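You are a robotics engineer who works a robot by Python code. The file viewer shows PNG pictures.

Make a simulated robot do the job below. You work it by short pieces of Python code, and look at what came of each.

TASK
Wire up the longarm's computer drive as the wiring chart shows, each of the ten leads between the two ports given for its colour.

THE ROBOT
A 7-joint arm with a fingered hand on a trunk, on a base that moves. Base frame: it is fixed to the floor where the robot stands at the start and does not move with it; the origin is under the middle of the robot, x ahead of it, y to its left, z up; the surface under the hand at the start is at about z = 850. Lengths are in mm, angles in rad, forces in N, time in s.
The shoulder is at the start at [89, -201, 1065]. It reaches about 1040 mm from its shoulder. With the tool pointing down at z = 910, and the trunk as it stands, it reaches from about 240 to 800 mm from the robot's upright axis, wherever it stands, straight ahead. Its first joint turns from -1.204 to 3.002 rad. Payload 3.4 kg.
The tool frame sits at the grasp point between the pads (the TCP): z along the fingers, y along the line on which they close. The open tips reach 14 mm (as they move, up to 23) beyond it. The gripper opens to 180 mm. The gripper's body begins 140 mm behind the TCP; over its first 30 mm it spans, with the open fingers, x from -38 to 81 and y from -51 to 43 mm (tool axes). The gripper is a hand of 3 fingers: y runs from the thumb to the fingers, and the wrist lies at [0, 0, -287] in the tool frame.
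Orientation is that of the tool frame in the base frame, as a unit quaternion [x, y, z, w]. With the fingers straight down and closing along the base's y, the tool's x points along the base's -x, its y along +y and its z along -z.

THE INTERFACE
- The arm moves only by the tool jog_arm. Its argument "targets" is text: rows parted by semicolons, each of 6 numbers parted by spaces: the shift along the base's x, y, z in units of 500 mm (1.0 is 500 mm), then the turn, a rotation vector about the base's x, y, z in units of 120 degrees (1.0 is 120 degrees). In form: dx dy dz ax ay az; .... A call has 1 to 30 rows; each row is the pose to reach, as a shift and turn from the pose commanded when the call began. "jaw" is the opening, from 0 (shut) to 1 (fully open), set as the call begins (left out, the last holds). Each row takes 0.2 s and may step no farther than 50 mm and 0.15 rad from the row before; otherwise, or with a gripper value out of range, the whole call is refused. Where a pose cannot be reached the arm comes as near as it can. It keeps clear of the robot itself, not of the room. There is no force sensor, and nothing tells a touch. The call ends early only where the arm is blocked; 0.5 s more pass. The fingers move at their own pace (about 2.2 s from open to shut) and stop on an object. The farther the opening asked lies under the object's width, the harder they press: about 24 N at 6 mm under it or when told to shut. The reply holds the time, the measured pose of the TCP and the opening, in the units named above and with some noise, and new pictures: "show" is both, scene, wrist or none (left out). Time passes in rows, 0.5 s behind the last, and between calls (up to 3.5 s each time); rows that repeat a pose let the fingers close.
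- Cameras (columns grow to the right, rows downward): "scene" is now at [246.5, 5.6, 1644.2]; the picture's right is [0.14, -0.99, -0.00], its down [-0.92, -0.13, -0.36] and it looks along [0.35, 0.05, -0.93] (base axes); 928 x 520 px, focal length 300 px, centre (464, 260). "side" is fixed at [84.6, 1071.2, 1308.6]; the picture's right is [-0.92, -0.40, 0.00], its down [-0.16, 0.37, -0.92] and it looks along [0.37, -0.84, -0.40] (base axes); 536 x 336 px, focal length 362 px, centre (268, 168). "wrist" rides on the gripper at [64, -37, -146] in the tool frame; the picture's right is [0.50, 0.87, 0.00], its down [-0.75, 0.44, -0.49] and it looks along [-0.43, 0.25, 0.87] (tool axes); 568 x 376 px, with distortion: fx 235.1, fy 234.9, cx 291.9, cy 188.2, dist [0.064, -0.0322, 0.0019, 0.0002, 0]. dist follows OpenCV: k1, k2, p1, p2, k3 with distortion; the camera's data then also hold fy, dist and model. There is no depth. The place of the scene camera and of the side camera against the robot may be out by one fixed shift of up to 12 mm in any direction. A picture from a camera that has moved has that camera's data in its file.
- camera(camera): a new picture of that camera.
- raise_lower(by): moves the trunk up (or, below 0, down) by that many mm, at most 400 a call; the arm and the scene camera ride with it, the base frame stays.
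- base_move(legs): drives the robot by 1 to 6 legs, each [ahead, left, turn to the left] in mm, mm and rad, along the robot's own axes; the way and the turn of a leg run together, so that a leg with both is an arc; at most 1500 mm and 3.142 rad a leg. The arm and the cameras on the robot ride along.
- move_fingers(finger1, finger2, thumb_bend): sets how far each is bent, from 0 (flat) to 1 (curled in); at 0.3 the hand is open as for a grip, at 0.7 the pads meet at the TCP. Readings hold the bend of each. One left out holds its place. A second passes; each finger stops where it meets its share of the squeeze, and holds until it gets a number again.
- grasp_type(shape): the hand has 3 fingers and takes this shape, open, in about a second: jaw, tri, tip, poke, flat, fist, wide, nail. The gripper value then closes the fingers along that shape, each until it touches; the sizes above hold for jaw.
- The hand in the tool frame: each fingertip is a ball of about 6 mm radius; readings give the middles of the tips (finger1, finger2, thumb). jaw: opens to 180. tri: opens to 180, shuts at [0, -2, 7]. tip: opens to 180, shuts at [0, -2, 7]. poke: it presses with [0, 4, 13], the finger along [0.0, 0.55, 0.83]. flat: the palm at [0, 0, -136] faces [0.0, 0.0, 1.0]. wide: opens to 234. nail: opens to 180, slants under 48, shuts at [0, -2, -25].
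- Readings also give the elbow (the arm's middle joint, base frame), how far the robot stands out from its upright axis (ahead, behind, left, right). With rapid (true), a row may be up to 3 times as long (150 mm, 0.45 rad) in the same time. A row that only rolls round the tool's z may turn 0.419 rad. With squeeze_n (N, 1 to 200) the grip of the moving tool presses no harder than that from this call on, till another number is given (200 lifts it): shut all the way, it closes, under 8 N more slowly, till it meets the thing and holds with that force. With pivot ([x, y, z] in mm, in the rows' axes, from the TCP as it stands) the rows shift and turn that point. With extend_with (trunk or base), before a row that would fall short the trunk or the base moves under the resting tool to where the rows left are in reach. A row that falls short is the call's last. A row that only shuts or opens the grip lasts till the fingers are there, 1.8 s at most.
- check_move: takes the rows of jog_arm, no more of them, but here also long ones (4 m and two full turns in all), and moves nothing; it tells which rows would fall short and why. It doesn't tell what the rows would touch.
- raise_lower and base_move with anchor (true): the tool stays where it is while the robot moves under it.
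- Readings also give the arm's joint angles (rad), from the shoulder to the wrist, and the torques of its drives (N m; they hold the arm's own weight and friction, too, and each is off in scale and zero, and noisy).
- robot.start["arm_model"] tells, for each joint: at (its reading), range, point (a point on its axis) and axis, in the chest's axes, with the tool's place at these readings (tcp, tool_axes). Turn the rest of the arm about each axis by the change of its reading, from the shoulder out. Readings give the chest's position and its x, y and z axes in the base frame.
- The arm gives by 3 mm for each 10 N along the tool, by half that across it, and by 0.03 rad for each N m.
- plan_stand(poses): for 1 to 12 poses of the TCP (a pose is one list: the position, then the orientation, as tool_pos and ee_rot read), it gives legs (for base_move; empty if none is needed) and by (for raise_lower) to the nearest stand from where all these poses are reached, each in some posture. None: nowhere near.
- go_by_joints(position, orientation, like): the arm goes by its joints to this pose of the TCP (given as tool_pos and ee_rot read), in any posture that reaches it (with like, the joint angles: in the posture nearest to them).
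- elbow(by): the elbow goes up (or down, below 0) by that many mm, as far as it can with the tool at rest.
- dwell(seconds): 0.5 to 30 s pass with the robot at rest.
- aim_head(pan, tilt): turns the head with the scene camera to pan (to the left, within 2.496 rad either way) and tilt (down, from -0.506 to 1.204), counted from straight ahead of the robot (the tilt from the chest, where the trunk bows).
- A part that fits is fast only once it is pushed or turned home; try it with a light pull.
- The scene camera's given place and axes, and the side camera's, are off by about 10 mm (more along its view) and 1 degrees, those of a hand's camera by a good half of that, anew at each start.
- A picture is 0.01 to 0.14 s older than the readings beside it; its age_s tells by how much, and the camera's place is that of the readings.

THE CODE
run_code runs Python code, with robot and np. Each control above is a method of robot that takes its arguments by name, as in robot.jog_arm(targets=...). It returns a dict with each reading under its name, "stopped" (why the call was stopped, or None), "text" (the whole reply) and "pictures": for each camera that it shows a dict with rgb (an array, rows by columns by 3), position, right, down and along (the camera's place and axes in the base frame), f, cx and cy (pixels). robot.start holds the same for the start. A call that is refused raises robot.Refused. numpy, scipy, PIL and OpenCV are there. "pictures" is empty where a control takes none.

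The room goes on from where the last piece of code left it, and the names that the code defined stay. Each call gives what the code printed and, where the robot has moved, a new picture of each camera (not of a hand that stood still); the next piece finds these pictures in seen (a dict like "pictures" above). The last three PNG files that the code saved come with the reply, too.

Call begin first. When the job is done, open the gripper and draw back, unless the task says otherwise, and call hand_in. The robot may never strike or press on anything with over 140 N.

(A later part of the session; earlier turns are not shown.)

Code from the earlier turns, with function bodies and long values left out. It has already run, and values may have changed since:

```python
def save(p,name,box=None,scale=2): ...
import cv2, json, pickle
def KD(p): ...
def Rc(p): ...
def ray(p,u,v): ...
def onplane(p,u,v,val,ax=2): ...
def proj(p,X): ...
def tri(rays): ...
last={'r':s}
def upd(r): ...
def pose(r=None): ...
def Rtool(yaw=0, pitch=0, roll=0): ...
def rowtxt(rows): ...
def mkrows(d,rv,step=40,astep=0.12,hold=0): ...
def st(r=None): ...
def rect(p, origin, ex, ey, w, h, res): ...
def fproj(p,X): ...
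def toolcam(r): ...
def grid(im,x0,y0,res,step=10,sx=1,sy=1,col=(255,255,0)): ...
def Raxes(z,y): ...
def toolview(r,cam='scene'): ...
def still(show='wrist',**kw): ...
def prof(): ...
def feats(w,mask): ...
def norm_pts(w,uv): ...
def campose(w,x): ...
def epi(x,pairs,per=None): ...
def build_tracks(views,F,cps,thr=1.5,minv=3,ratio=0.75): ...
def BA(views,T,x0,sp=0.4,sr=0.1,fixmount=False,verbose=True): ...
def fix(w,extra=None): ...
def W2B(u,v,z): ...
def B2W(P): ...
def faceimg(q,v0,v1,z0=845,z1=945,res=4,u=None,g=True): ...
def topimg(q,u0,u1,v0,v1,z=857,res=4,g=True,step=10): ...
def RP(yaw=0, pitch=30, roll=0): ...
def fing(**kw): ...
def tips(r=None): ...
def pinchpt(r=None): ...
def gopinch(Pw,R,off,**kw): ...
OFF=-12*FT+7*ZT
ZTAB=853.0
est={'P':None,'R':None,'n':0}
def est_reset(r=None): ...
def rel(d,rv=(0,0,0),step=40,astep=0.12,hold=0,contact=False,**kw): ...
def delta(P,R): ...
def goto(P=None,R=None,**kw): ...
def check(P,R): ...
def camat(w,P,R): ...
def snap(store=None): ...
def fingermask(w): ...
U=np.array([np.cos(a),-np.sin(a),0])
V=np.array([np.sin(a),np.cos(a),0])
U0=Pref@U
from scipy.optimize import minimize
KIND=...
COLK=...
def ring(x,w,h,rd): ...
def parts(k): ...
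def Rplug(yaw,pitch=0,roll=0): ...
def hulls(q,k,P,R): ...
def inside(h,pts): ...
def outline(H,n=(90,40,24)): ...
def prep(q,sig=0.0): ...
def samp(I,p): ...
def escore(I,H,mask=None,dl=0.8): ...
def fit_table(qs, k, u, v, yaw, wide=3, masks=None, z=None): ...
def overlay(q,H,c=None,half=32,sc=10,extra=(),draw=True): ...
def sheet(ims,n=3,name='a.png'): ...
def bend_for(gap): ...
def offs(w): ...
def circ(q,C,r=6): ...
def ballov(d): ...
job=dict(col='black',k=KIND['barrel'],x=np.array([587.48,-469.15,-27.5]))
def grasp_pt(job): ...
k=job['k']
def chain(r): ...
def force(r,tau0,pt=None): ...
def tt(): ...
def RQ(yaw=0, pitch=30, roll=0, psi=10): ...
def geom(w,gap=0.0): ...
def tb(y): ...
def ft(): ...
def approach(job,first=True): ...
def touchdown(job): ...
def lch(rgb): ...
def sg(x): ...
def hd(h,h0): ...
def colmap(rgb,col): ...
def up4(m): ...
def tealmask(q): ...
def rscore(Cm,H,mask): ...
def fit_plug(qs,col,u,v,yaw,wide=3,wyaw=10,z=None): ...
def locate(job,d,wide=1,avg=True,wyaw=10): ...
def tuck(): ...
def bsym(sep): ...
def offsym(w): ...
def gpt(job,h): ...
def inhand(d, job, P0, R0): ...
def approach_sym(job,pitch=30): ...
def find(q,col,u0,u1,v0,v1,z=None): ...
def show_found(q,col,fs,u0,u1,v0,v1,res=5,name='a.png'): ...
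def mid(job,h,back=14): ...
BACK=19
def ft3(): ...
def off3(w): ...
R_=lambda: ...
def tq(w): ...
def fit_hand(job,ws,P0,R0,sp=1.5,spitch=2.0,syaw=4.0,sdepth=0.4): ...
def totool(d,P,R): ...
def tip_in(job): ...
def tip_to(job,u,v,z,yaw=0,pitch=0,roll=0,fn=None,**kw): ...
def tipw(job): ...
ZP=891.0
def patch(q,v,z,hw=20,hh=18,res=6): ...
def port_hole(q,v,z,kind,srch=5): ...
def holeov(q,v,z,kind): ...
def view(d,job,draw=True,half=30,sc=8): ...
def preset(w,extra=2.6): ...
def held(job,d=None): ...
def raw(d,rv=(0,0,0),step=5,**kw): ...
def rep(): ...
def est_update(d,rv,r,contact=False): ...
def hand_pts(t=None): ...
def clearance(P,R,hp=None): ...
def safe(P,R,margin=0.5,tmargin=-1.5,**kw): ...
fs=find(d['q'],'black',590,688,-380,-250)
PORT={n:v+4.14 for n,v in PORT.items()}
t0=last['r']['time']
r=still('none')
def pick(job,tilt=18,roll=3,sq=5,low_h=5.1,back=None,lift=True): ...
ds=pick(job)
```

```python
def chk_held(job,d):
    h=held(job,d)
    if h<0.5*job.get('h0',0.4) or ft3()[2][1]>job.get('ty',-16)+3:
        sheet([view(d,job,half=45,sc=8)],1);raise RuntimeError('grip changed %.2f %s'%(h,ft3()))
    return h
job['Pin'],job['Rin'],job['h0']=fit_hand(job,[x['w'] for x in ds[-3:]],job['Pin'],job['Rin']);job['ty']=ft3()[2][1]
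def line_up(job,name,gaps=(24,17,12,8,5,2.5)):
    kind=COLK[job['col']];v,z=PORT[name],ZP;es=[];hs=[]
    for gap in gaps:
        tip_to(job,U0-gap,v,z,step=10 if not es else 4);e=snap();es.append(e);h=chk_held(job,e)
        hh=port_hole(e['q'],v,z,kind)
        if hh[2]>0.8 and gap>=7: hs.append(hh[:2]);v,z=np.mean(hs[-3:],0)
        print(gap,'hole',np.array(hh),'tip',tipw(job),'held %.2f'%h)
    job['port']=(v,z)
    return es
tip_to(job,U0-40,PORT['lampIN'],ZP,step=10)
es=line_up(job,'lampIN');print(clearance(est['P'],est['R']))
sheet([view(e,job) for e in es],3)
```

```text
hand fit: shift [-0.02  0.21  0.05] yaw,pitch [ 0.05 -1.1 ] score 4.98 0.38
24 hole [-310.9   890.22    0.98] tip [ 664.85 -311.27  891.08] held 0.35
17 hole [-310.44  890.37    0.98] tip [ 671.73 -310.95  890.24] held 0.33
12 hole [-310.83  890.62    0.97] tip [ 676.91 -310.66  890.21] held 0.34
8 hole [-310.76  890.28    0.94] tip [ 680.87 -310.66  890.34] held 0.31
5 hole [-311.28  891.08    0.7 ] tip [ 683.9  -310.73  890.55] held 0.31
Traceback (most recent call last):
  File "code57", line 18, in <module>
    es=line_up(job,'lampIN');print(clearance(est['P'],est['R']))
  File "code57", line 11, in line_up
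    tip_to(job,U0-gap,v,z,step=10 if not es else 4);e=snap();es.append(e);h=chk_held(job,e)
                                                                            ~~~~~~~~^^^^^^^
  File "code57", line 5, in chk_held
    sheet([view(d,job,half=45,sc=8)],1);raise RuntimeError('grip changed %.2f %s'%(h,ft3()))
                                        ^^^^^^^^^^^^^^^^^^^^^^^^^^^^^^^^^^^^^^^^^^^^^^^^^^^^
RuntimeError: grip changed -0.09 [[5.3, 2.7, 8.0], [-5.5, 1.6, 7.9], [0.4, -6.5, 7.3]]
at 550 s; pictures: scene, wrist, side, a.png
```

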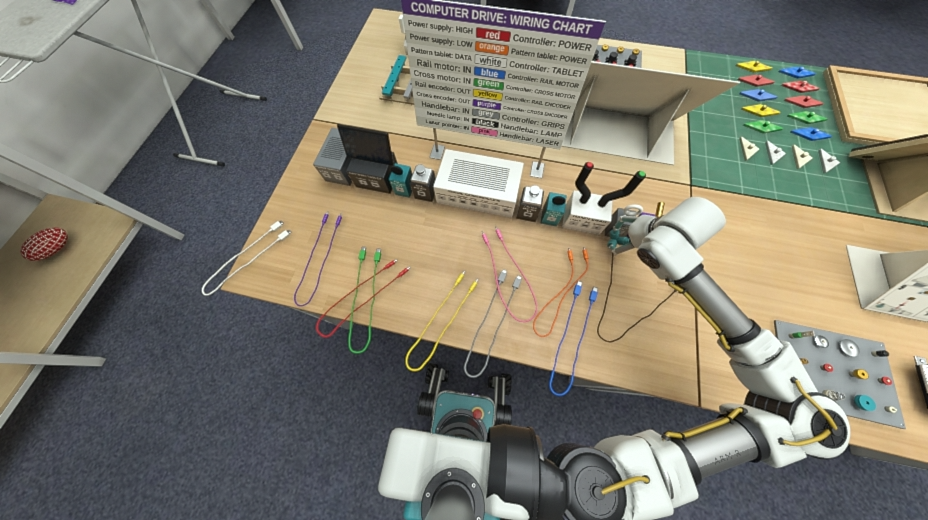

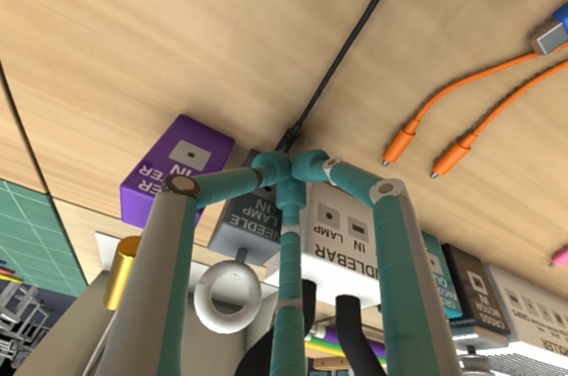

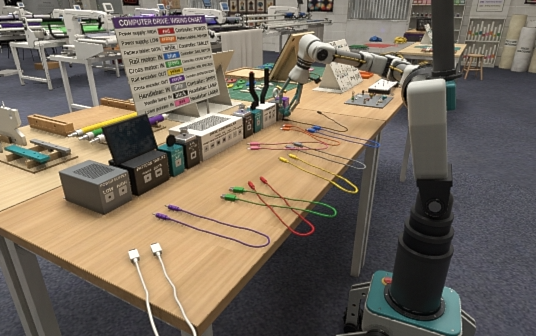

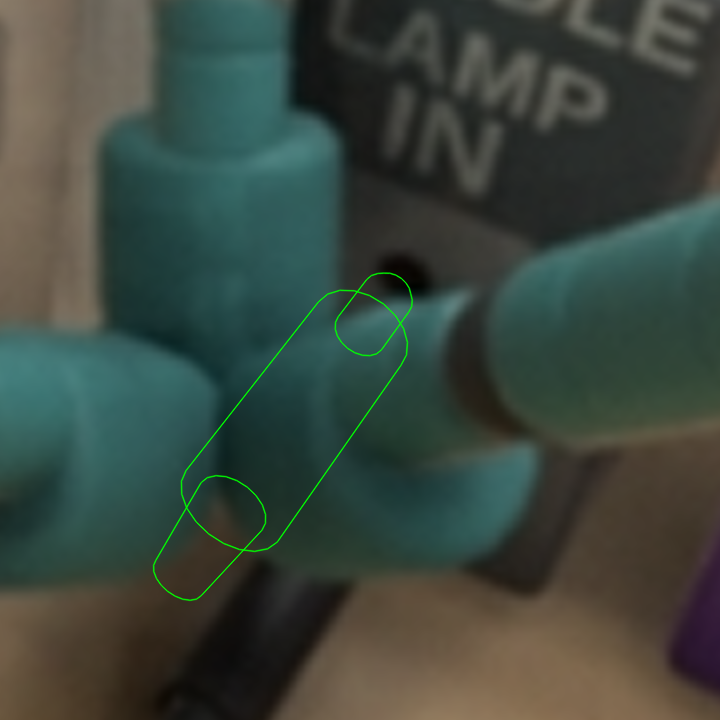

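```python
LOG=[]
_snap=snap
def snap(store=None):
    d=_snap(store);LOG.append(d);del LOG[:-400];return d
rel(-U*45,step=20);still('none',jaw=0.2,squeeze_n=200)
def look(col,u,v,yaw=0,tilt=12,h=50,back=45,span=60):
    c,s_=np.cos(np.radians(yaw)),np.sin(np.radians(yaw))
    gopinch(W2B(u-back*c,v-back*s_,ZTAB+h),RP(yaw,tilt),OFF);d=snap()
    fs=find(d['q'],col,u-span,min(u+span,688),v-span,v+span);show_found(d['q'],col,fs,u-span,u+span,v-span,v+span)
    return fs
fs=look('black',655,-312)
```

```text
black [ 664.2  -312.98    0.35] 0.75
at 554 s; pictures: scene, wrist, side, a.png
```

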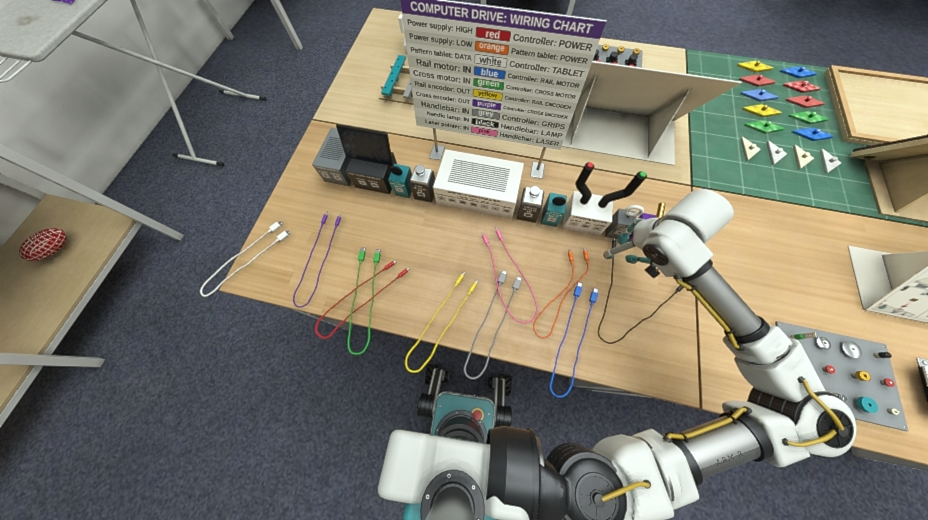

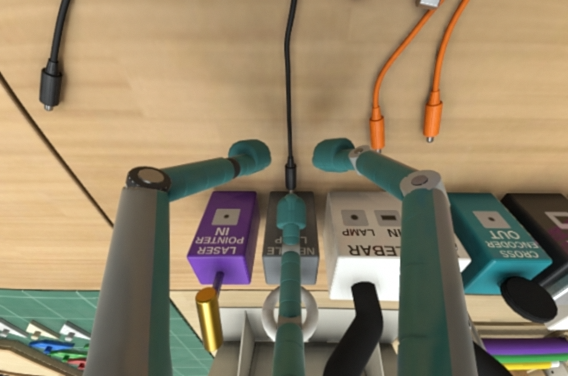

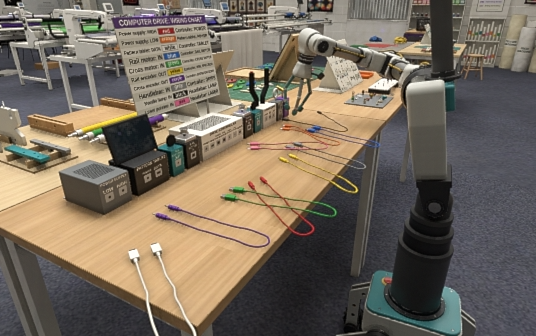

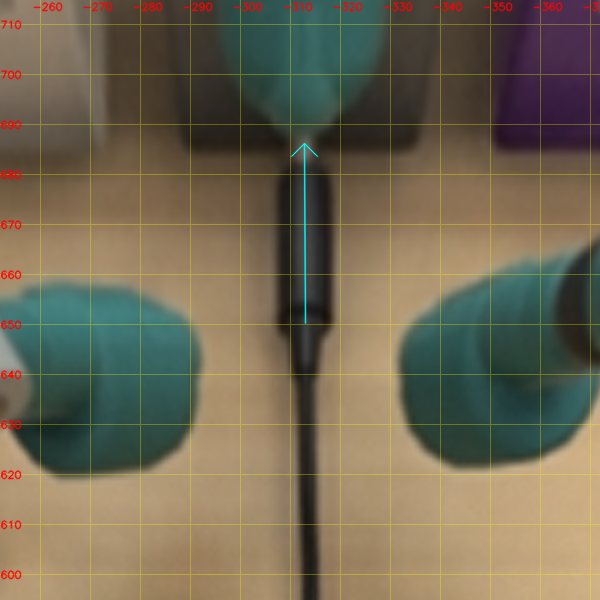

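```python
job['x']=fs[0][0];job.pop('port',None)
ds=pick(job)
rel(-U*30,step=10);e1=snap()
job['Pin'],job['Rin'],job['h0']=fit_hand(job,[ds[-1]['w'],e1['w']],job['Pin'],job['Rin']);job['ty']=ft3()[2][1]
tip_to(job,U0-35,PORT['lampIN'],ZP,step=10)
es=line_up(job,'lampIN',gaps=(24,18,14))
ref=es[-1]
def shift_in_hand(job,d,ref):
    # picture shift of the plug's body against a reference picture (px)
    H=hulls(tq(ref['w']),job['k'],job['Pin'],job['Rin']);m=np.zeros((376,568),np.uint8)
    cv2.fillConvexPoly(m,np.round(H[0]).astype(np.int32),1);cv2.fillConvexPoly(m,np.round(H[2]).astype(np.int32),1)
    c=np.round(H[0].mean(0)).astype(int);sl=(slice(c[1]-30,c[1]+30),slice(c[0]-30,c[0]+30))
    a_=ref['w']['rgb'][sl].astype(np.float32);b_=d['w']['rgb'][sl].astype(np.float32);mm=m[sl]>0
    def f(x):
        w_=cv2.warpAffine(b_,np.array([[1,0,x[0]],[0,1,x[1]]],np.float32),(60,60),flags=cv2.INTER_CUBIC|cv2.WARP_INVERSE_MAP)
        A=a_[mm];B=w_[mm];return 1-np.corrcoef(A.ravel(),B.ravel())[0,1]
    r_=minimize(f,[0,0],method='Nelder-Mead',options=dict(initial_simplex=[[0,0],[.7,0],[0,.7]],xatol=.03))
    return np.r_[r_.x,1-r_.fun]
tau0=np.array(last['r']['joint torques']);seq=[]
for gap in (13,12,11,10,9,8,7,6,5,4,3,2):
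    rel(U*1.0,contact=True);e=snap();seq.append(e)
    print(gap,e['r']['time'],'shift',shift_in_hand(job,e,ref),'F',force(e['r'],tau0),ft3())
    if ft3()[2][1]>-12 or abs(shift_in_hand(job,e,ref)[:2]).max()>1.0: break
sheet([view(e,job) for e in seq[-6:]],3)
```

```text
preset [[8.1, 4.9, 8.2], [-6.8, 3.9, 7.4], [-0.6, -19.5, 7.7]]
fit [ 663.65 -312.18   -0.37] 0.66
fit [ 664.03 -312.14    0.38] 0.51
fit [ 663.08 -311.22    1.09] 0.63
[[4.5, 2.9, 7.3], [-3.8, 1.8, 6.9], [0.1, -17.2, 6.3]]
shut [[5.0, 2.8, 7.5], [-3.8, 1.8, 6.9], [0.1, -17.2, 6.3]] 9.6
hand fit: shift [-0.58 -0.37  0.03] yaw,pitch [ 0.   -0.06] score 3.82 0.36
lifted [[5.0, 2.8, 7.5], [-3.8, 1.8, 6.9], [0.1, -17.2, 6.3]]
hand fit: shift [-0.    0.21  0.01] yaw,pitch [ 0.06 -1.1 ] score 3.96 0.34
24 hole [-311.03  891.28    0.98] tip [ 664.96 -311.27  891.13] held 0.33
18 hole [-311.27  890.9     0.99] tip [ 670.79 -310.98  891.13] held 0.34
14 hole [-310.44  890.22    0.96] tip [ 674.92 -311.14  890.98] held 0.32
13 573.1 shift [0. 0. 1.] F [0.02 0.04 0.12] [[5.0, 2.8, 7.5], [-3.8, 1.8, 6.9], [0.1, -17.2, 6.3]]
12 573.9 shift [-0.01 -0.02  1.  ] F [ 0.29 -0.07 -0.53] [[5.0, 2.8, 7.5], [-3.8, 1.8, 6.9], [0.1, -17.2, 6.3]]
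11 574.8 shift [ 0.01 -0.03  1.  ] F [0.05 0.05 0.12] [[5.0, 2.8, 7.5], [-3.8, 1.8, 6.9], [0.1, -17.2, 6.3]]
10 575.6 shift [ 0.01 -0.03  1.  ] F [ 0.31 -0.04 -0.51] [[5.0, 2.8, 7.5], [-3.8, 1.8, 6.9], [0.1, -17.2, 6.3]]
9 576.5 shift [-0.01 -0.06  0.99] F [-0.01  0.03  0.19] [[5.0, 2.8, 7.5], [-3.8, 1.8, 6.9], [0.1, -17.2, 6.3]]
8 577.3 shift [-0.02 -0.02  0.99] F [ 0.14 -0.09 -0.16] [[5.0, 2.8, 7.5], [-3.8, 1.8, 6.9], [0.1, -17.2, 6.3]]
7 578.1 shift [-0.04 -0.04  0.99] F [ 0.07 -0.07  0.09] [[5.0, 2.8, 7.5], [-3.8, 1.8, 6.9], [0.1, -17.2, 6.3]]
6 579.0 shift [ 0.03 -0.11  0.99] F [ 0.29 -0.13 -0.65] [[5.0, 2.8, 7.5], [-3.8, 1.8, 6.9], [0.1, -17.2, 6.3]]
5 579.8 shift [ 0.01 -0.09  0.99] F [ 0.37 -0.06 -0.48] [[5.0, 2.8, 7.5], [-3.8, 1.8, 6.9], [0.1, -17.2, 6.3]]
4 580.6 shift [ 0.01 -0.09  0.98] F [ 0.07 -0.04 -0.23] [[5.0, 2.8, 7.5], [-3.8, 1.8, 6.9], [0.1, -17.2, 6.3]]
3 581.4 shift [-0.01 -0.1   0.98] F [ 0.52 -0.12 -0.86] [[5.0, 2.8, 7.5], [-3.8, 1.8, 6.9], [0.1, -17.2, 6.3]]
2 583.0 shift [-0.59 -1.25  0.44] F [ 0.57  0.   -0.65] [[3.7, 1.9, 8.3], [-4.2, 1.8, 7.2], [0.3, -6.0, 6.9]]
at 583 s; pictures: scene, wrist, side, a.png
```

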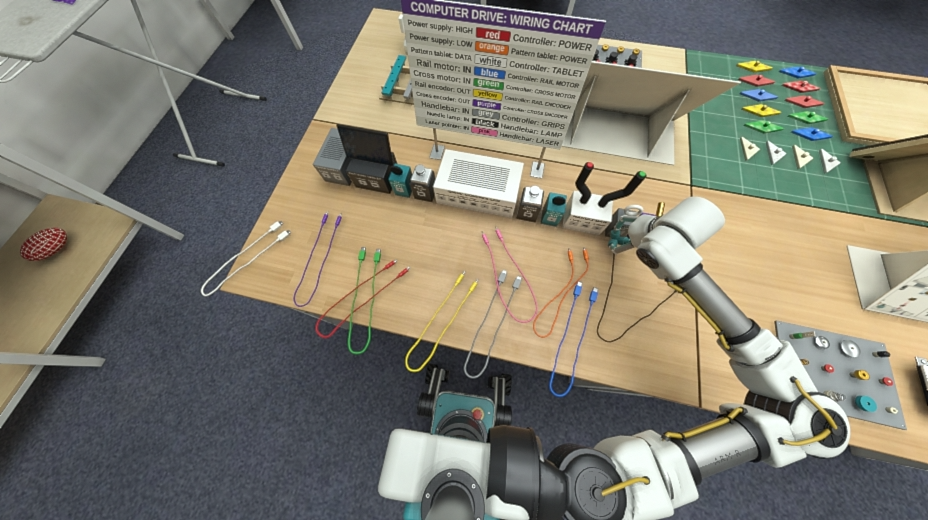

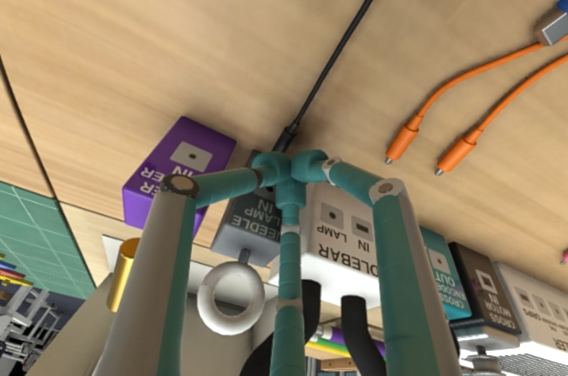

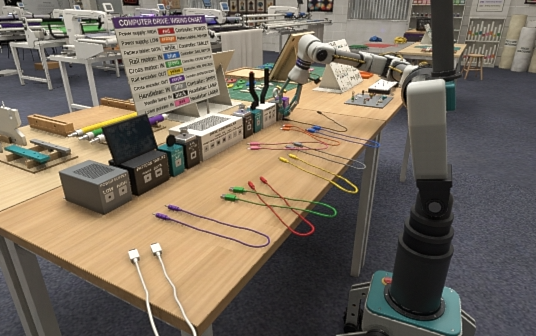

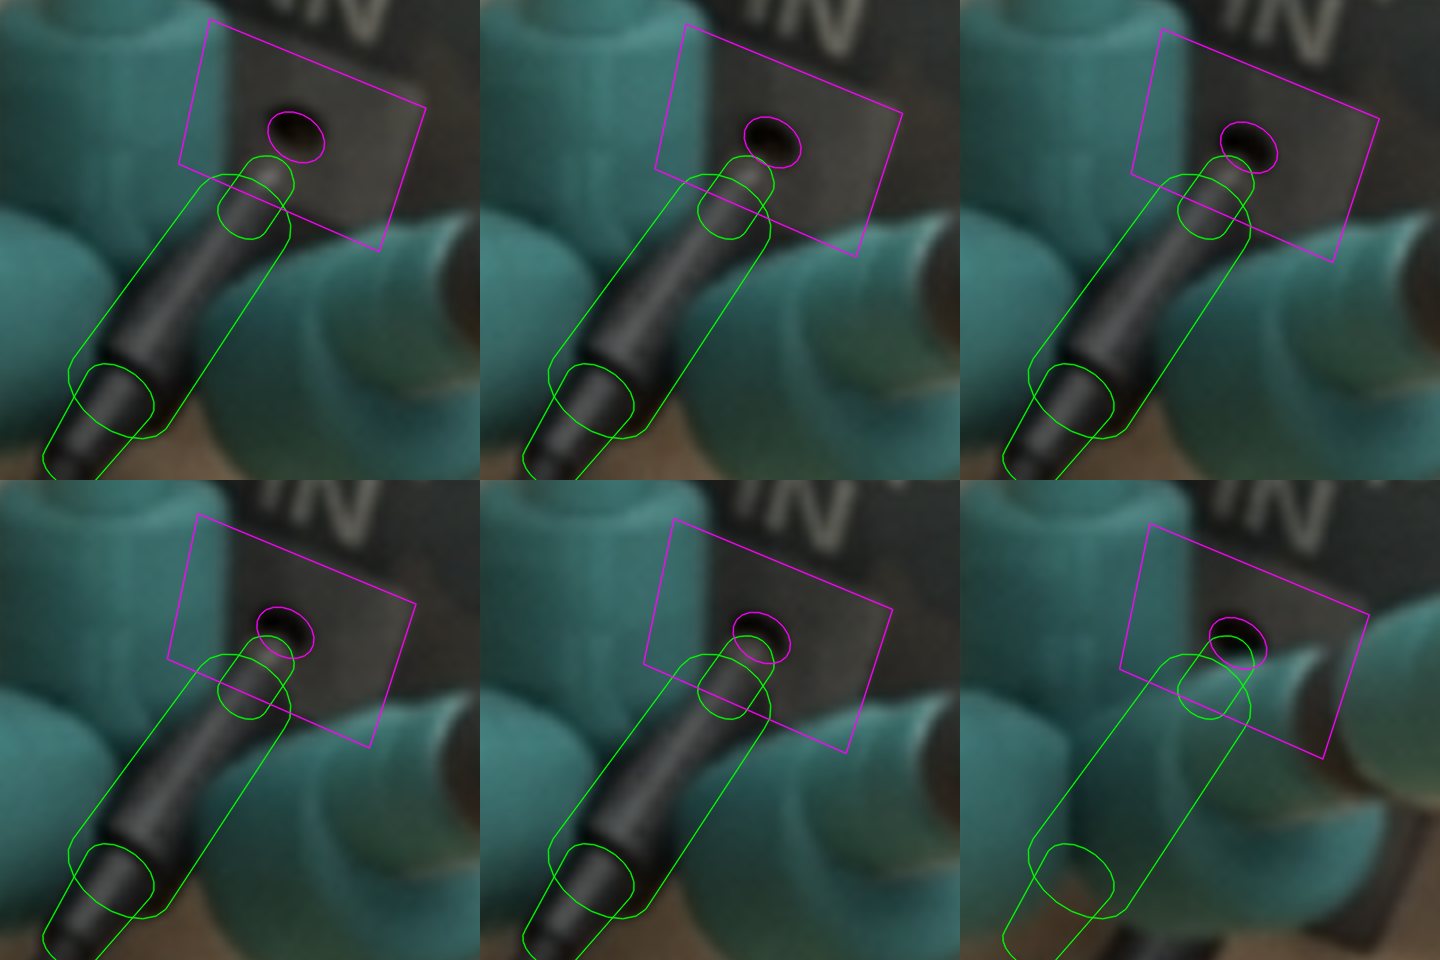

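```python
rel(-U*45,step=20);still('none',jaw=0.2,squeeze_n=200)
fs=look('black',655,-312)
job['x']=fs[0][0];job.pop('port',None)
ds=pick(job)
rel(-U*20,step=10);e1=snap()
job['Pin'],job['Rin'],job['h0']=fit_hand(job,[ds[-1]['w'],e1['w']],job['Pin'],job['Rin']);job['ty']=ft3()[2][1]
tip_to(job,U0-12,-311,868,step=5);tip_to(job,U0-7,-311,868,step=3);tip_to(job,U0-5,-311,868,step=3);ref=snap()
tau0=np.array(last['r']['joint torques']);seq=[]
for i in range(16):
    rel(U*0.5,contact=True);e=snap();seq.append(e);sh=shift_in_hand(job,e,ref)
    print(round(U0-tipw(job)[0],1),e['r']['time'],'shift',sh,'F',force(e['r'],tau0),ft3())
    if ft3()[2][1]>-12 or abs(sh[:2]).max()>1.5: break
sheet([view(e,job) for e in seq[-6:]],3)
```

```text
black [ 664.94 -315.69   -0.03] 0.76
preset [[7.7, 4.0, 6.8], [-6.6, 4.4, 6.9], [0.5, -20.2, 7.4]]
fit [ 664.66 -315.31   -0.36] 0.68
fit [ 663.68 -315.14   -0.46] 0.52
fit [ 663.5  -314.63   -0.72] 0.65
[[5.4, 2.8, 7.0], [-4.1, 3.2, 6.6], [-0.5, -15.9, 7.1]]
shut [[4.7, 3.6, 6.3], [-4.1, 3.2, 6.6], [-0.5, -15.9, 7.1]] 9.8
hand fit: shift [ 0.42 -0.41  0.04] yaw,pitch [ 0.96 -0.13] score 3.89 0.37
lifted [[4.7, 3.6, 6.3], [-4.1, 3.2, 6.6], [-0.5, -15.9, 7.1]]
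hand fit: shift [-0.05  0.2   0.01] yaw,pitch [ 0.34 -0.76] score 3.84 0.35
4.4 604.5 shift [ 0.02 -0.04  0.99] F [ 0.27 -0.09 -0.34] [[4.7, 3.6, 6.3], [-4.1, 3.2, 6.6], [-0.5, -15.9, 7.1]]
3.9 605.2 shift [0. 0. 1.] F [ 0.1  -0.04 -0.47] [[4.7, 3.6, 6.3], [-4.1, 3.2, 6.6], [-0.5, -15.9, 7.1]]
3.4 605.8 shift [ 0.02 -0.04  0.99] F [ 0.25 -0.09 -0.33] [[4.7, 3.6, 6.3], [-4.1, 3.2, 6.6], [-0.5, -15.9, 7.1]]
2.9 606.5 shift [0. 0. 1.] F [ 0.92 -0.01 -0.76] [[4.7, 3.6, 6.3], [-4.1, 3.2, 6.6], [-0.5, -15.9, 7.1]]
2.4 607.1 shift [ 0.02 -0.04  0.99] F [ 0.23  0.03 -0.44] [[4.7, 3.6, 6.3], [-4.1, 3.2, 6.6], [-0.5, -15.9, 7.1]]
1.9 607.8 shift [ 0.03 -0.02  0.99] F [ 0.11 -0.04 -0.42] [[4.7, 3.6, 6.3], [-4.1, 3.2, 6.6], [-0.5, -15.9, 7.1]]
1.4 608.5 shift [ 0.2  -0.28  0.99] F [-1.73  0.13  0.54] [[4.7, 3.6, 6.3], [-4.1, 3.2, 6.6], [-0.5, -15.9, 7.1]]
0.9 609.3 shift [ 0.38 -0.62  0.98] F [-2.89  0.03  0.64] [[4.7, 3.6, 6.3], [-4.1, 3.2, 6.6], [-0.5, -15.9, 7.1]]
0.4 609.9 shift [ 0.37 -0.7   0.98] F [-2.61 -0.14 -0.  ] [[4.7, 3.6, 6.3], [-4.1, 3.2, 6.6], [-0.5, -15.9, 7.1]]
-0.1 610.7 shift [ 0.9  -1.79  0.92] F [-2.61 -0.09 -0.9 ] [[5.5, 3.2, 6.9], [-4.1, 3.2, 6.6], [-0.5, -15.9, 7.1]]
at 611 s; pictures: scene, wrist, side, a.png
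```

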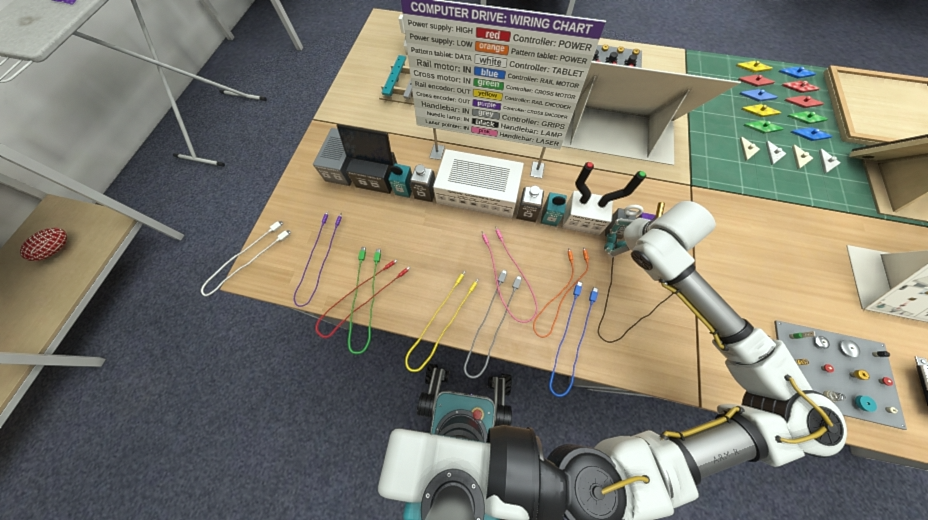

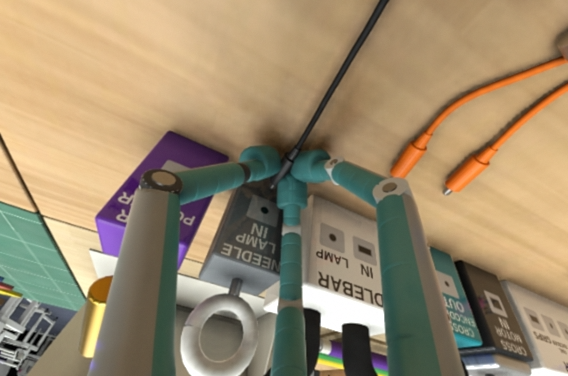

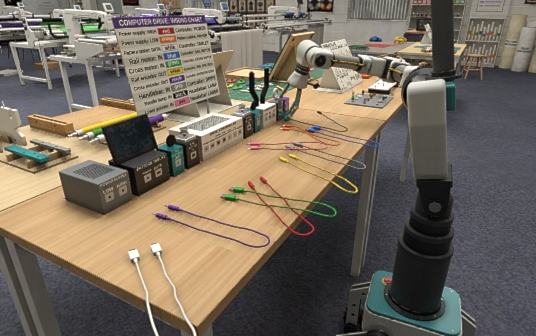

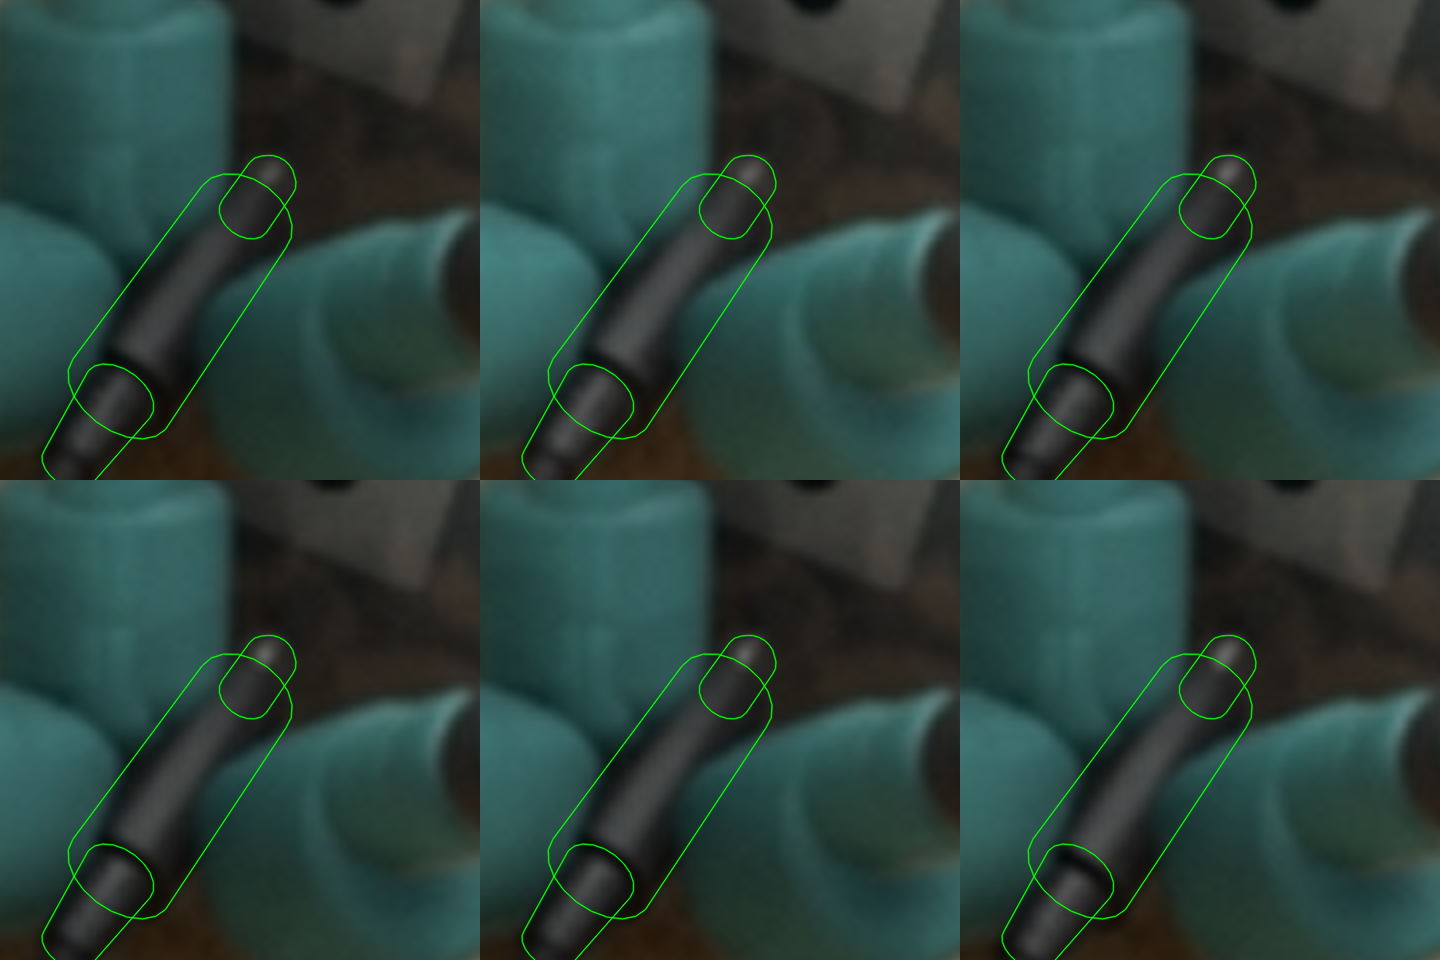

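```python
rel(-U*1,contact=True);e0=snap();rel(-U*25,step=8);e1=snap();print(ft3(),shift_in_hand(job,e1,ref))
KIND['barrel']['Lt']=9.0
def parts(k):
    rd=k['round']
    body=np.vstack([ring(0,k['w'],k['h'],rd),ring(-k['L'],k['w'],k['h'],rd)])
    c=k.get('ch',0.6)
    tip=np.vstack([ring(0,k['wt'],k['ht'],rd),ring(k['Lt']-1.6*c,k['wt'],k['ht'],rd),ring(k['Lt'],k['wt']-2*c,k['ht']-2*c,rd)])
    rel_=np.vstack([ring(-k['L'],7,7,True),ring(-k['L']-10,5,5,True)])
    return body,tip,rel_
KIND['barrel']['ch']=1.3;KIND['jack']['ch']=0.9;KIND['jack']['Lt']=13.0
job['Pin'],job['Rin'],job['h0']=fit_hand(job,[e1['w']],job['Pin']-job['Rin'].apply([1.5,0,0]),job['Rin'],spitch=4);job['ty']=ft3()[2][1]
print(job['Pin'],job['Rin'].apply([1,0,0]))
tip_to(job,U0-30,PORT['lampIN'],ZP,step=10)
es=line_up(job,'lampIN',gaps=(20,14,10,8))
tip_to(job,U0-4,*job['port'],step=2);ref=snap()
sheet([view(e,job) for e in [e1]+es+[ref]],3)
```

```text
[[5.5, 3.2, 6.9], [-4.1, 3.2, 6.6], [-0.5, -15.9, 7.1]] [ 0.57 -1.08  0.93]
hand fit: shift [-0.4   0.27 -0.02] yaw,pitch [ 0.9  -0.53] score 4.19 0.38
[-15.54  -5.31  13.8 ] [-0.94  0.03  0.33]
20 hole [-311.19  890.5     0.99] tip [ 668.9  -311.27  891.15] held 0.33
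14 hole [-310.98  890.34    0.97] tip [ 674.8  -311.07  890.51] held 0.35
10 hole [-310.7   890.2     0.96] tip [ 678.87 -311.09  890.46] held 0.32
8 hole [-310.87  890.85    0.93] tip [ 680.91 -311.05  890.29] held 0.31
at 620 s; pictures: scene, wrist, side, a.png
```

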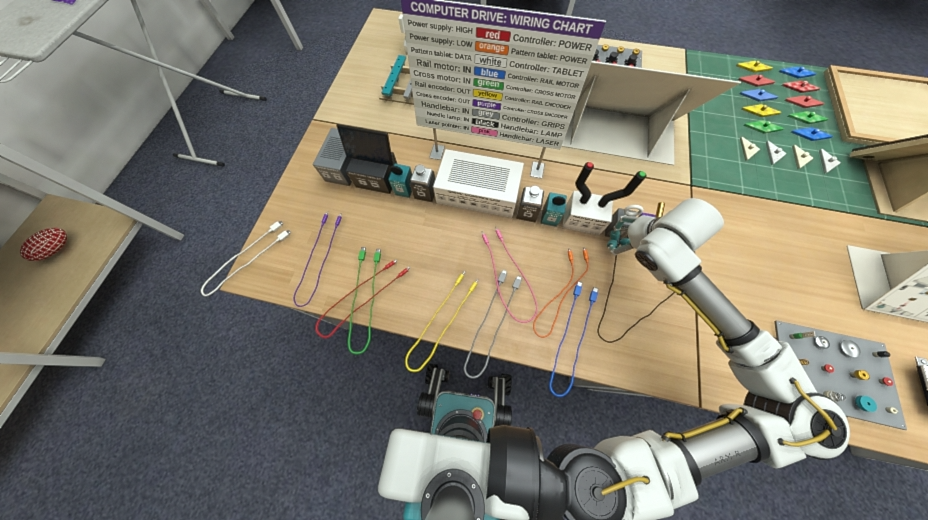

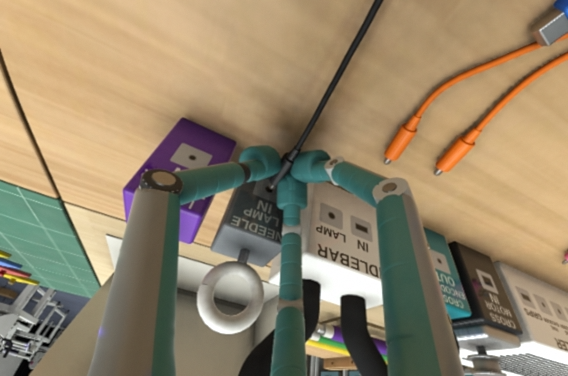

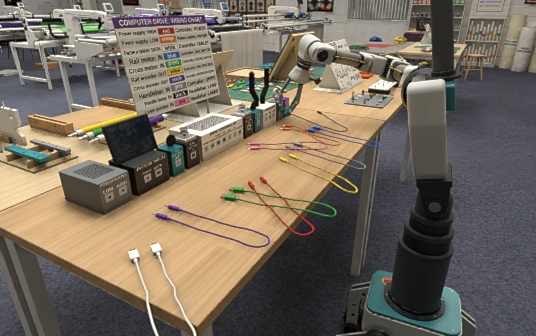

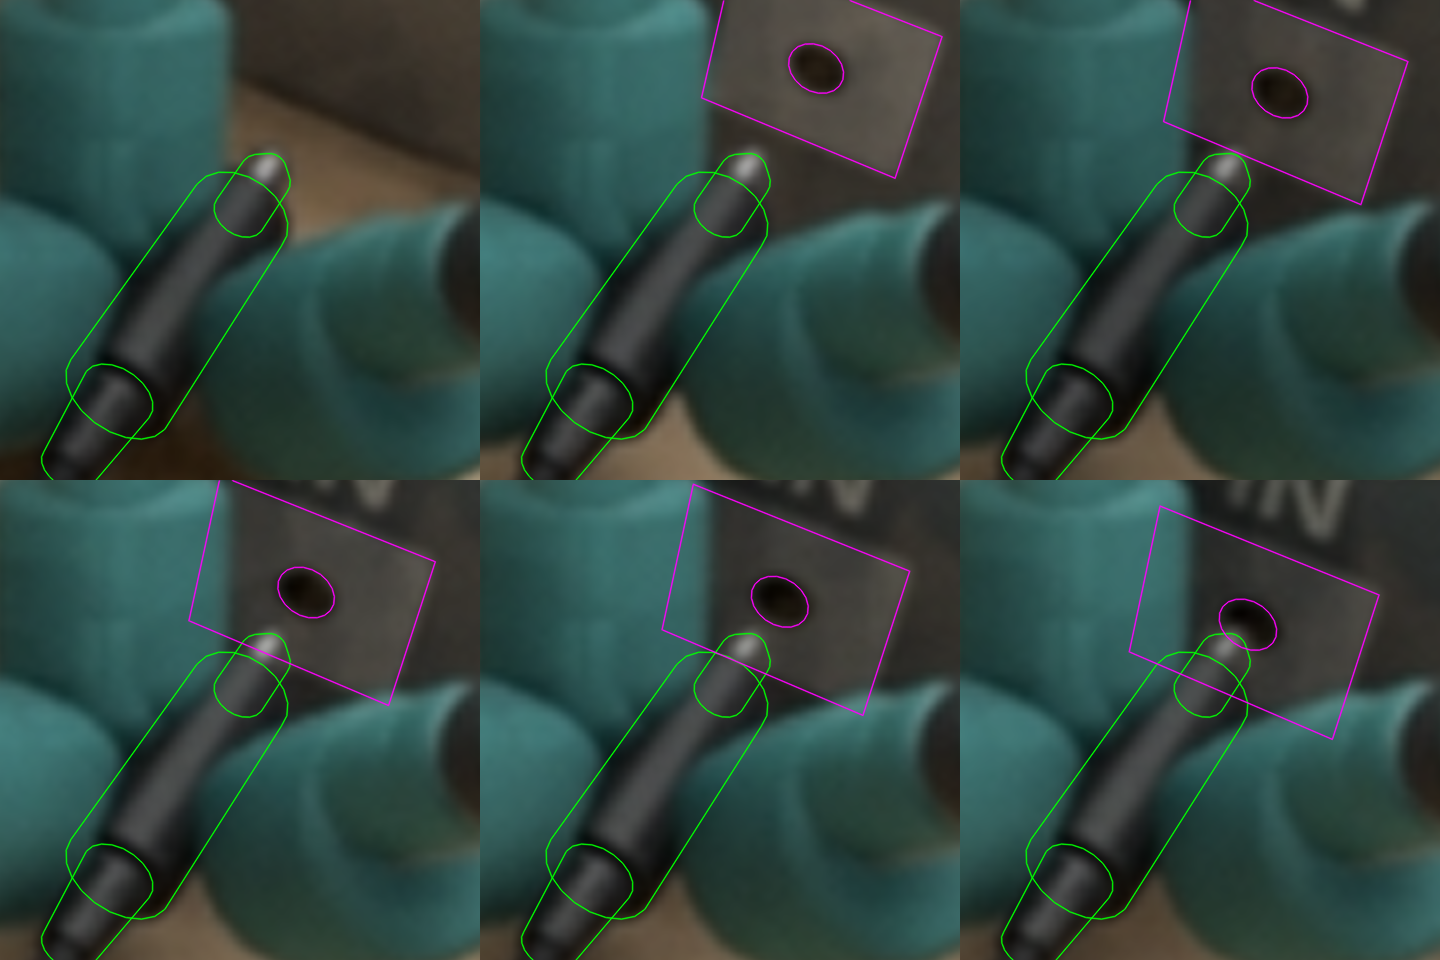

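```python
rel([0,0,0.5],contact=True);rel(U*0.5,contact=True);ref=snap()
tau0=np.array(last['r']['joint torques']);seq=[]
for i in range(18):
    rel(U*0.4,contact=True);e=snap();seq.append(e);sh=shift_in_hand(job,e,ref)
    print(round(U0-tipw(job)[0],1),e['r']['time'],'shift',sh,'F',force(e['r'],tau0),ft3())
    if ft3()[2][1]>-12 or abs(sh[:2]).max()>1.0: break
sheet([view(e,job) for e in seq[-6:]],3)
```

```text
3.1 621.6 shift [0. 0. 1.] F [-0.86  0.11  0.91] [[5.5, 3.2, 6.9], [-4.1, 3.2, 6.6], [-0.5, -15.9, 7.1]]
2.7 622.2 shift [0. 0. 1.] F [-0.45  0.03  0.39] [[5.5, 3.2, 6.9], [-4.1, 3.2, 6.6], [-0.5, -15.9, 7.1]]
2.3 623.2 shift [0. 0. 1.] F [-1.62  0.2   1.42] [[5.5, 3.2, 6.9], [-4.1, 3.2, 6.6], [-0.5, -15.9, 7.1]]
1.9 623.7 shift [-0.03 -0.    1.  ] F [-0.48  0.07  0.48] [[5.5, 3.2, 6.9], [-4.1, 3.2, 6.6], [-0.5, -15.9, 7.1]]
1.5 624.9 shift [-0.09  5.32  0.4 ] F [-0.64  0.05  0.76] [[5.3, 1.9, 8.1], [-4.8, 1.2, 7.8], [-0.3, -10.1, 7.4]]
at 625 s; pictures: scene, wrist, side, a.png
```

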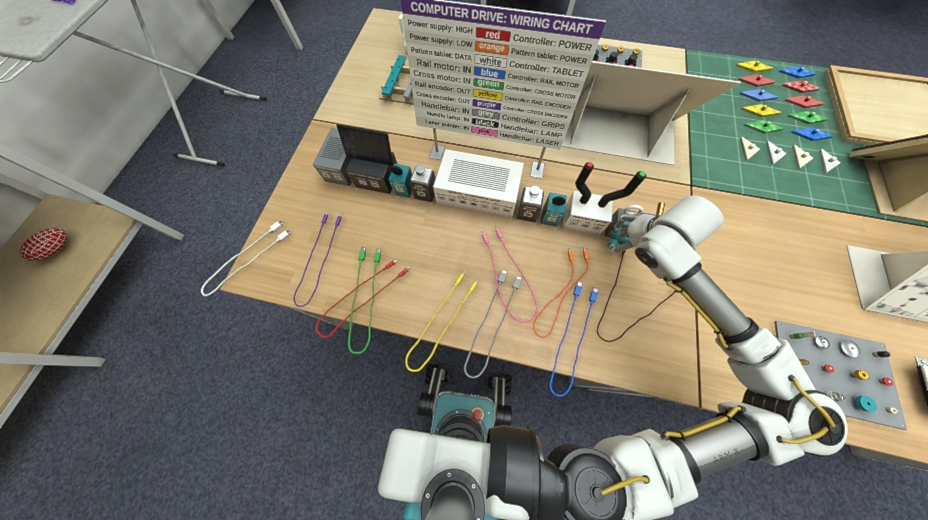

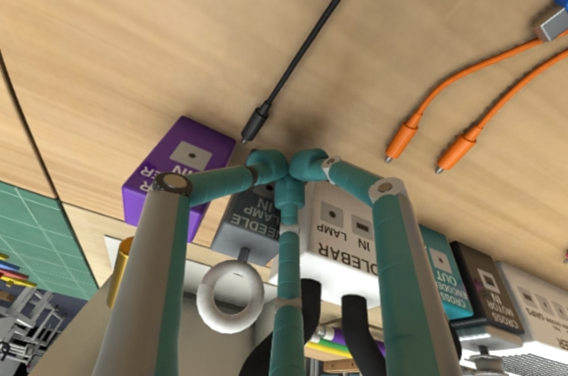

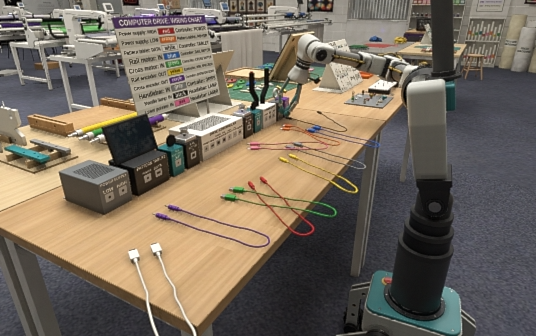

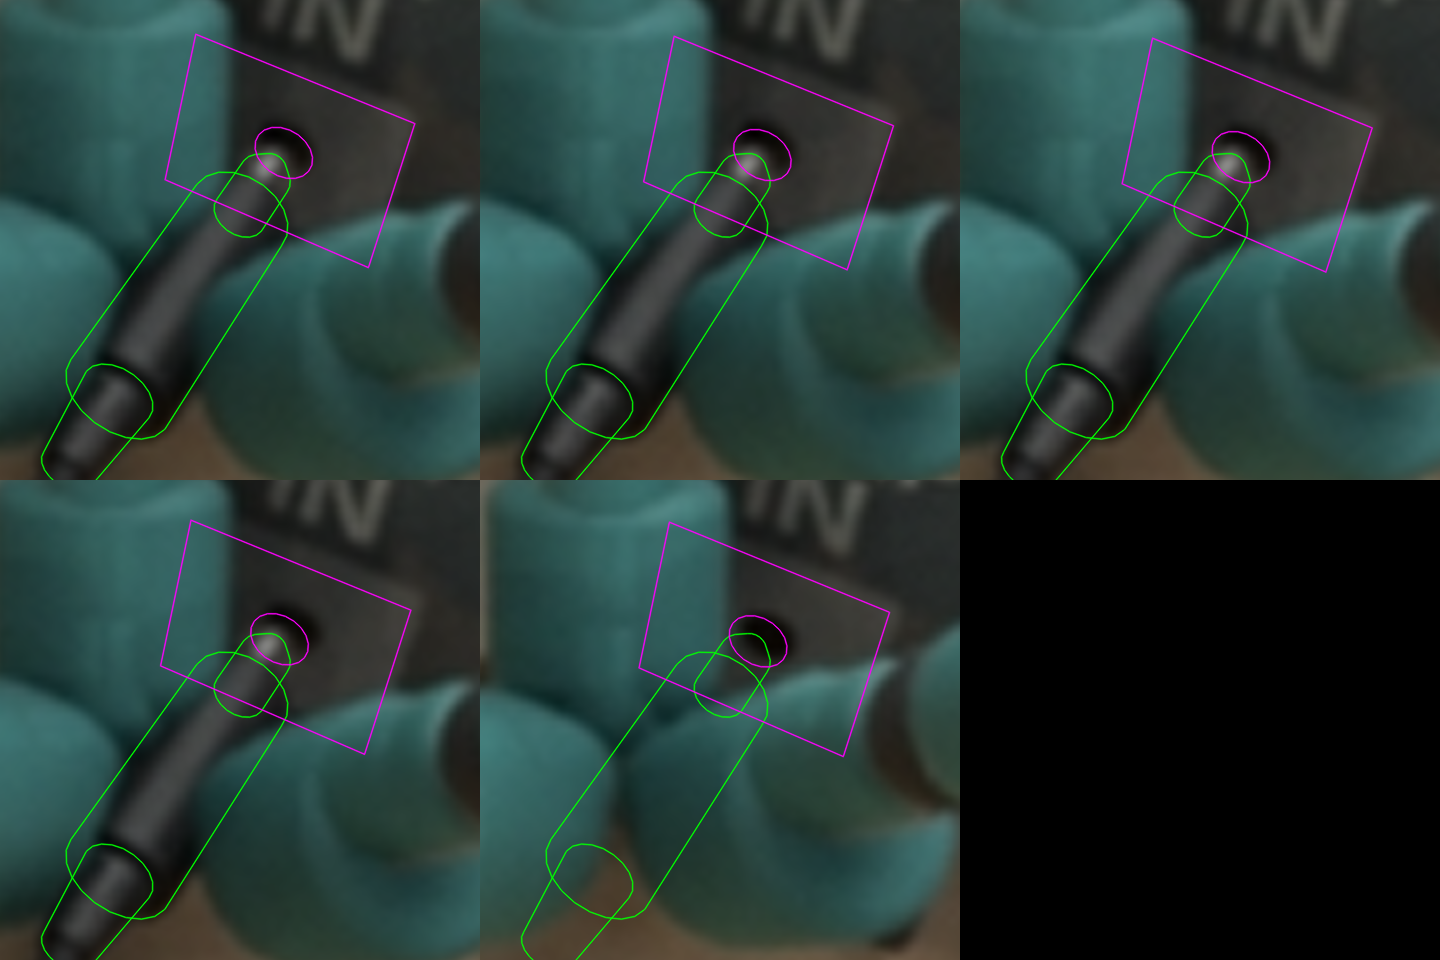

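```python
rel(-U*45,step=20);still('none',jaw=0.2,squeeze_n=200)
fs=look('black',655,-330)
job['x']=fs[0][0];job.pop('port',None)
ds=pick(job,tilt=15,sq=9,roll=3)
rel(-U*20,step=10);e1=snap()
job['Pin'],job['Rin'],job['h0']=fit_hand(job,[ds[-1]['w'],e1['w']],job['Pin'],job['Rin']);job['ty']=ft3()[2][1]
print(job['Pin'],job['Rin'].apply([1,0,0]))
tip_to(job,U0-30,PORT['lampIN'],ZP,step=10)
es=line_up(job,'lampIN',gaps=(20,14,10,8))
tip_to(job,U0-3.5,job['port'][0],job['port'][1]+0.4,step=2);ref=snap()
sheet([view(e,job) for e in [ds[1],e1]+es[1:]+[ref]],3)
```

```text
black [ 662.75 -343.17   -6.9 ] 0.74
preset [[7.8, 4.5, 7.2], [-7.3, 3.8, 7.5], [0.9, -20.0, 6.7]]
Traceback (most recent call last):
  File "code63", line 5, in <module>
    ds=pick(job,tilt=15,sq=9,roll=3)
  File "code56", line 6, in pick
    gopinch(mid(job,32,back),R_(),off);d=snap();locate(job,d,3,False)
    ~~~~~~~^^^^^^^^^^^^^^^^^^^^^^^^^^^
  File "code20", line 6, in gopinch
    return safe(np.array(Pw)-R.apply(off),R,**kw)
  File "code53", line 45, in safe
    if c<margin or ct<tmargin: raise RuntimeError('too close: boxes %.1f table %.1f at %.1f of the way'%(c,ct,s_))
                               ^^^^^^^^^^^^^^^^^^^^^^^^^^^^^^^^^^^^^^^^^^^^^^^^^^^^^^^^^^^^^^^^^^^^^^^^^^^^^^^^^^^
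RuntimeError: too close: boxes -1.6 table 25.1 at 1.0 of the way
at 632 s; pictures: scene, wrist, side, a.png
```

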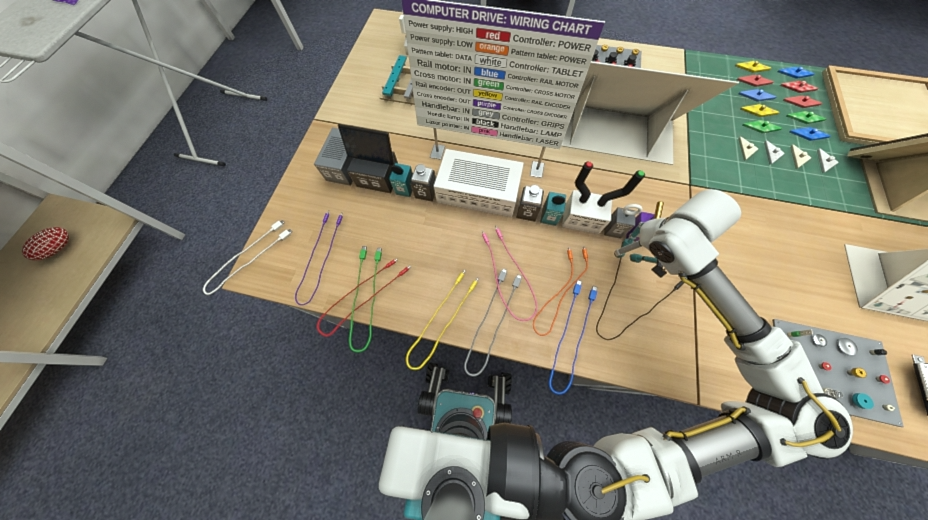

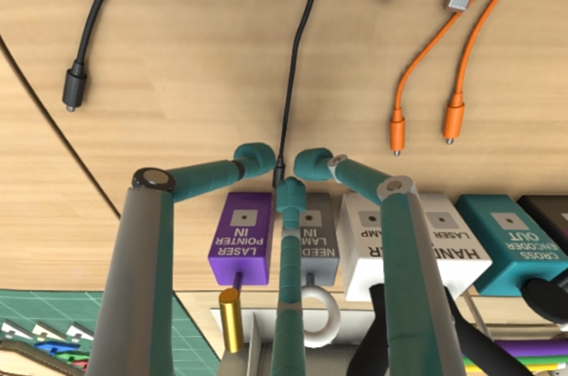

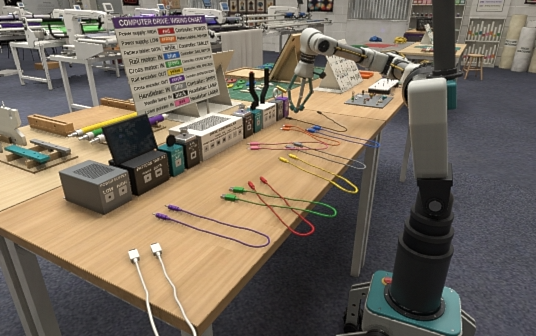

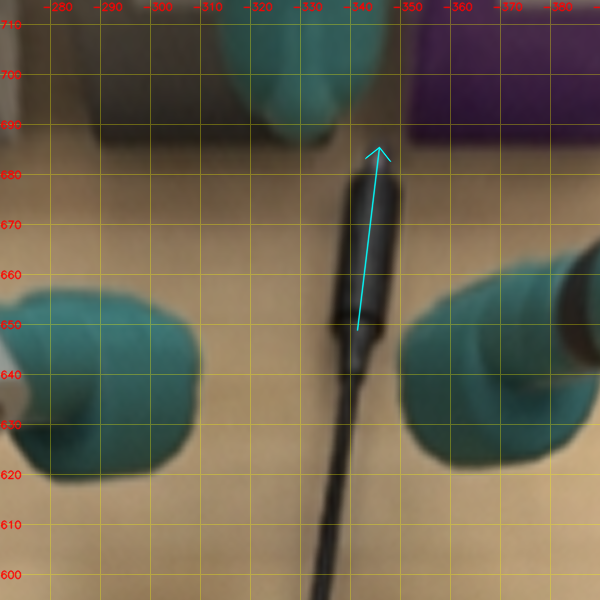

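```python
ds=pick(job,tilt=18,sq=9,roll=3)
rel(-U*20,step=10);e1=snap()
job['Pin'],job['Rin'],job['h0']=fit_hand(job,[ds[-1]['w'],e1['w']],job['Pin'],job['Rin']);job['ty']=ft3()[2][1]
print(job['Pin'],job['Rin'].apply([1,0,0]));chk_held(job,e1)
tip_to(job,U0-30,PORT['lampIN'],ZP,step=10)
es=line_up(job,'lampIN',gaps=(20,14,10,8))
tip_to(job,U0-3.5,job['port'][0],job['port'][1]+0.4,step=2);ref=snap()
sheet([view(e,job) for e in [ds[1],e1]+es[1:]+[ref]],3)
```

```text
preset [[6.6, 4.5, 7.4], [-7.3, 3.0, 6.4], [0.1, -20.4, 5.8]]
fit [ 662.64 -342.     -6.97] 0.73
fit [ 662.73 -342.72   -7.09] 0.53
Traceback (most recent call last):
  File "code64", line 2, in <module>
    ds=pick(job,tilt=18,sq=9,roll=3)
  File "code56", line 9, in pick
    gopinch(mid(job,low_h+3-low,back),R_(),off,step=5)
    ~~~~~~~^^^^^^^^^^^^^^^^^^^^^^^^^^^^^^^^^^^^^^^^^^^
  File "code20", line 6, in gopinch
    return safe(np.array(Pw)-R.apply(off),R,**kw)
  File "code53", line 45, in safe
    if c<margin or ct<tmargin: raise RuntimeError('too close: boxes %.1f table %.1f at %.1f of the way'%(c,ct,s_))
                               ^^^^^^^^^^^^^^^^^^^^^^^^^^^^^^^^^^^^^^^^^^^^^^^^^^^^^^^^^^^^^^^^^^^^^^^^^^^^^^^^^^^
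RuntimeError: too close: boxes 0.3 table 4.7 at 0.7 of the way
at 638 s; pictures: scene, wrist, side
```

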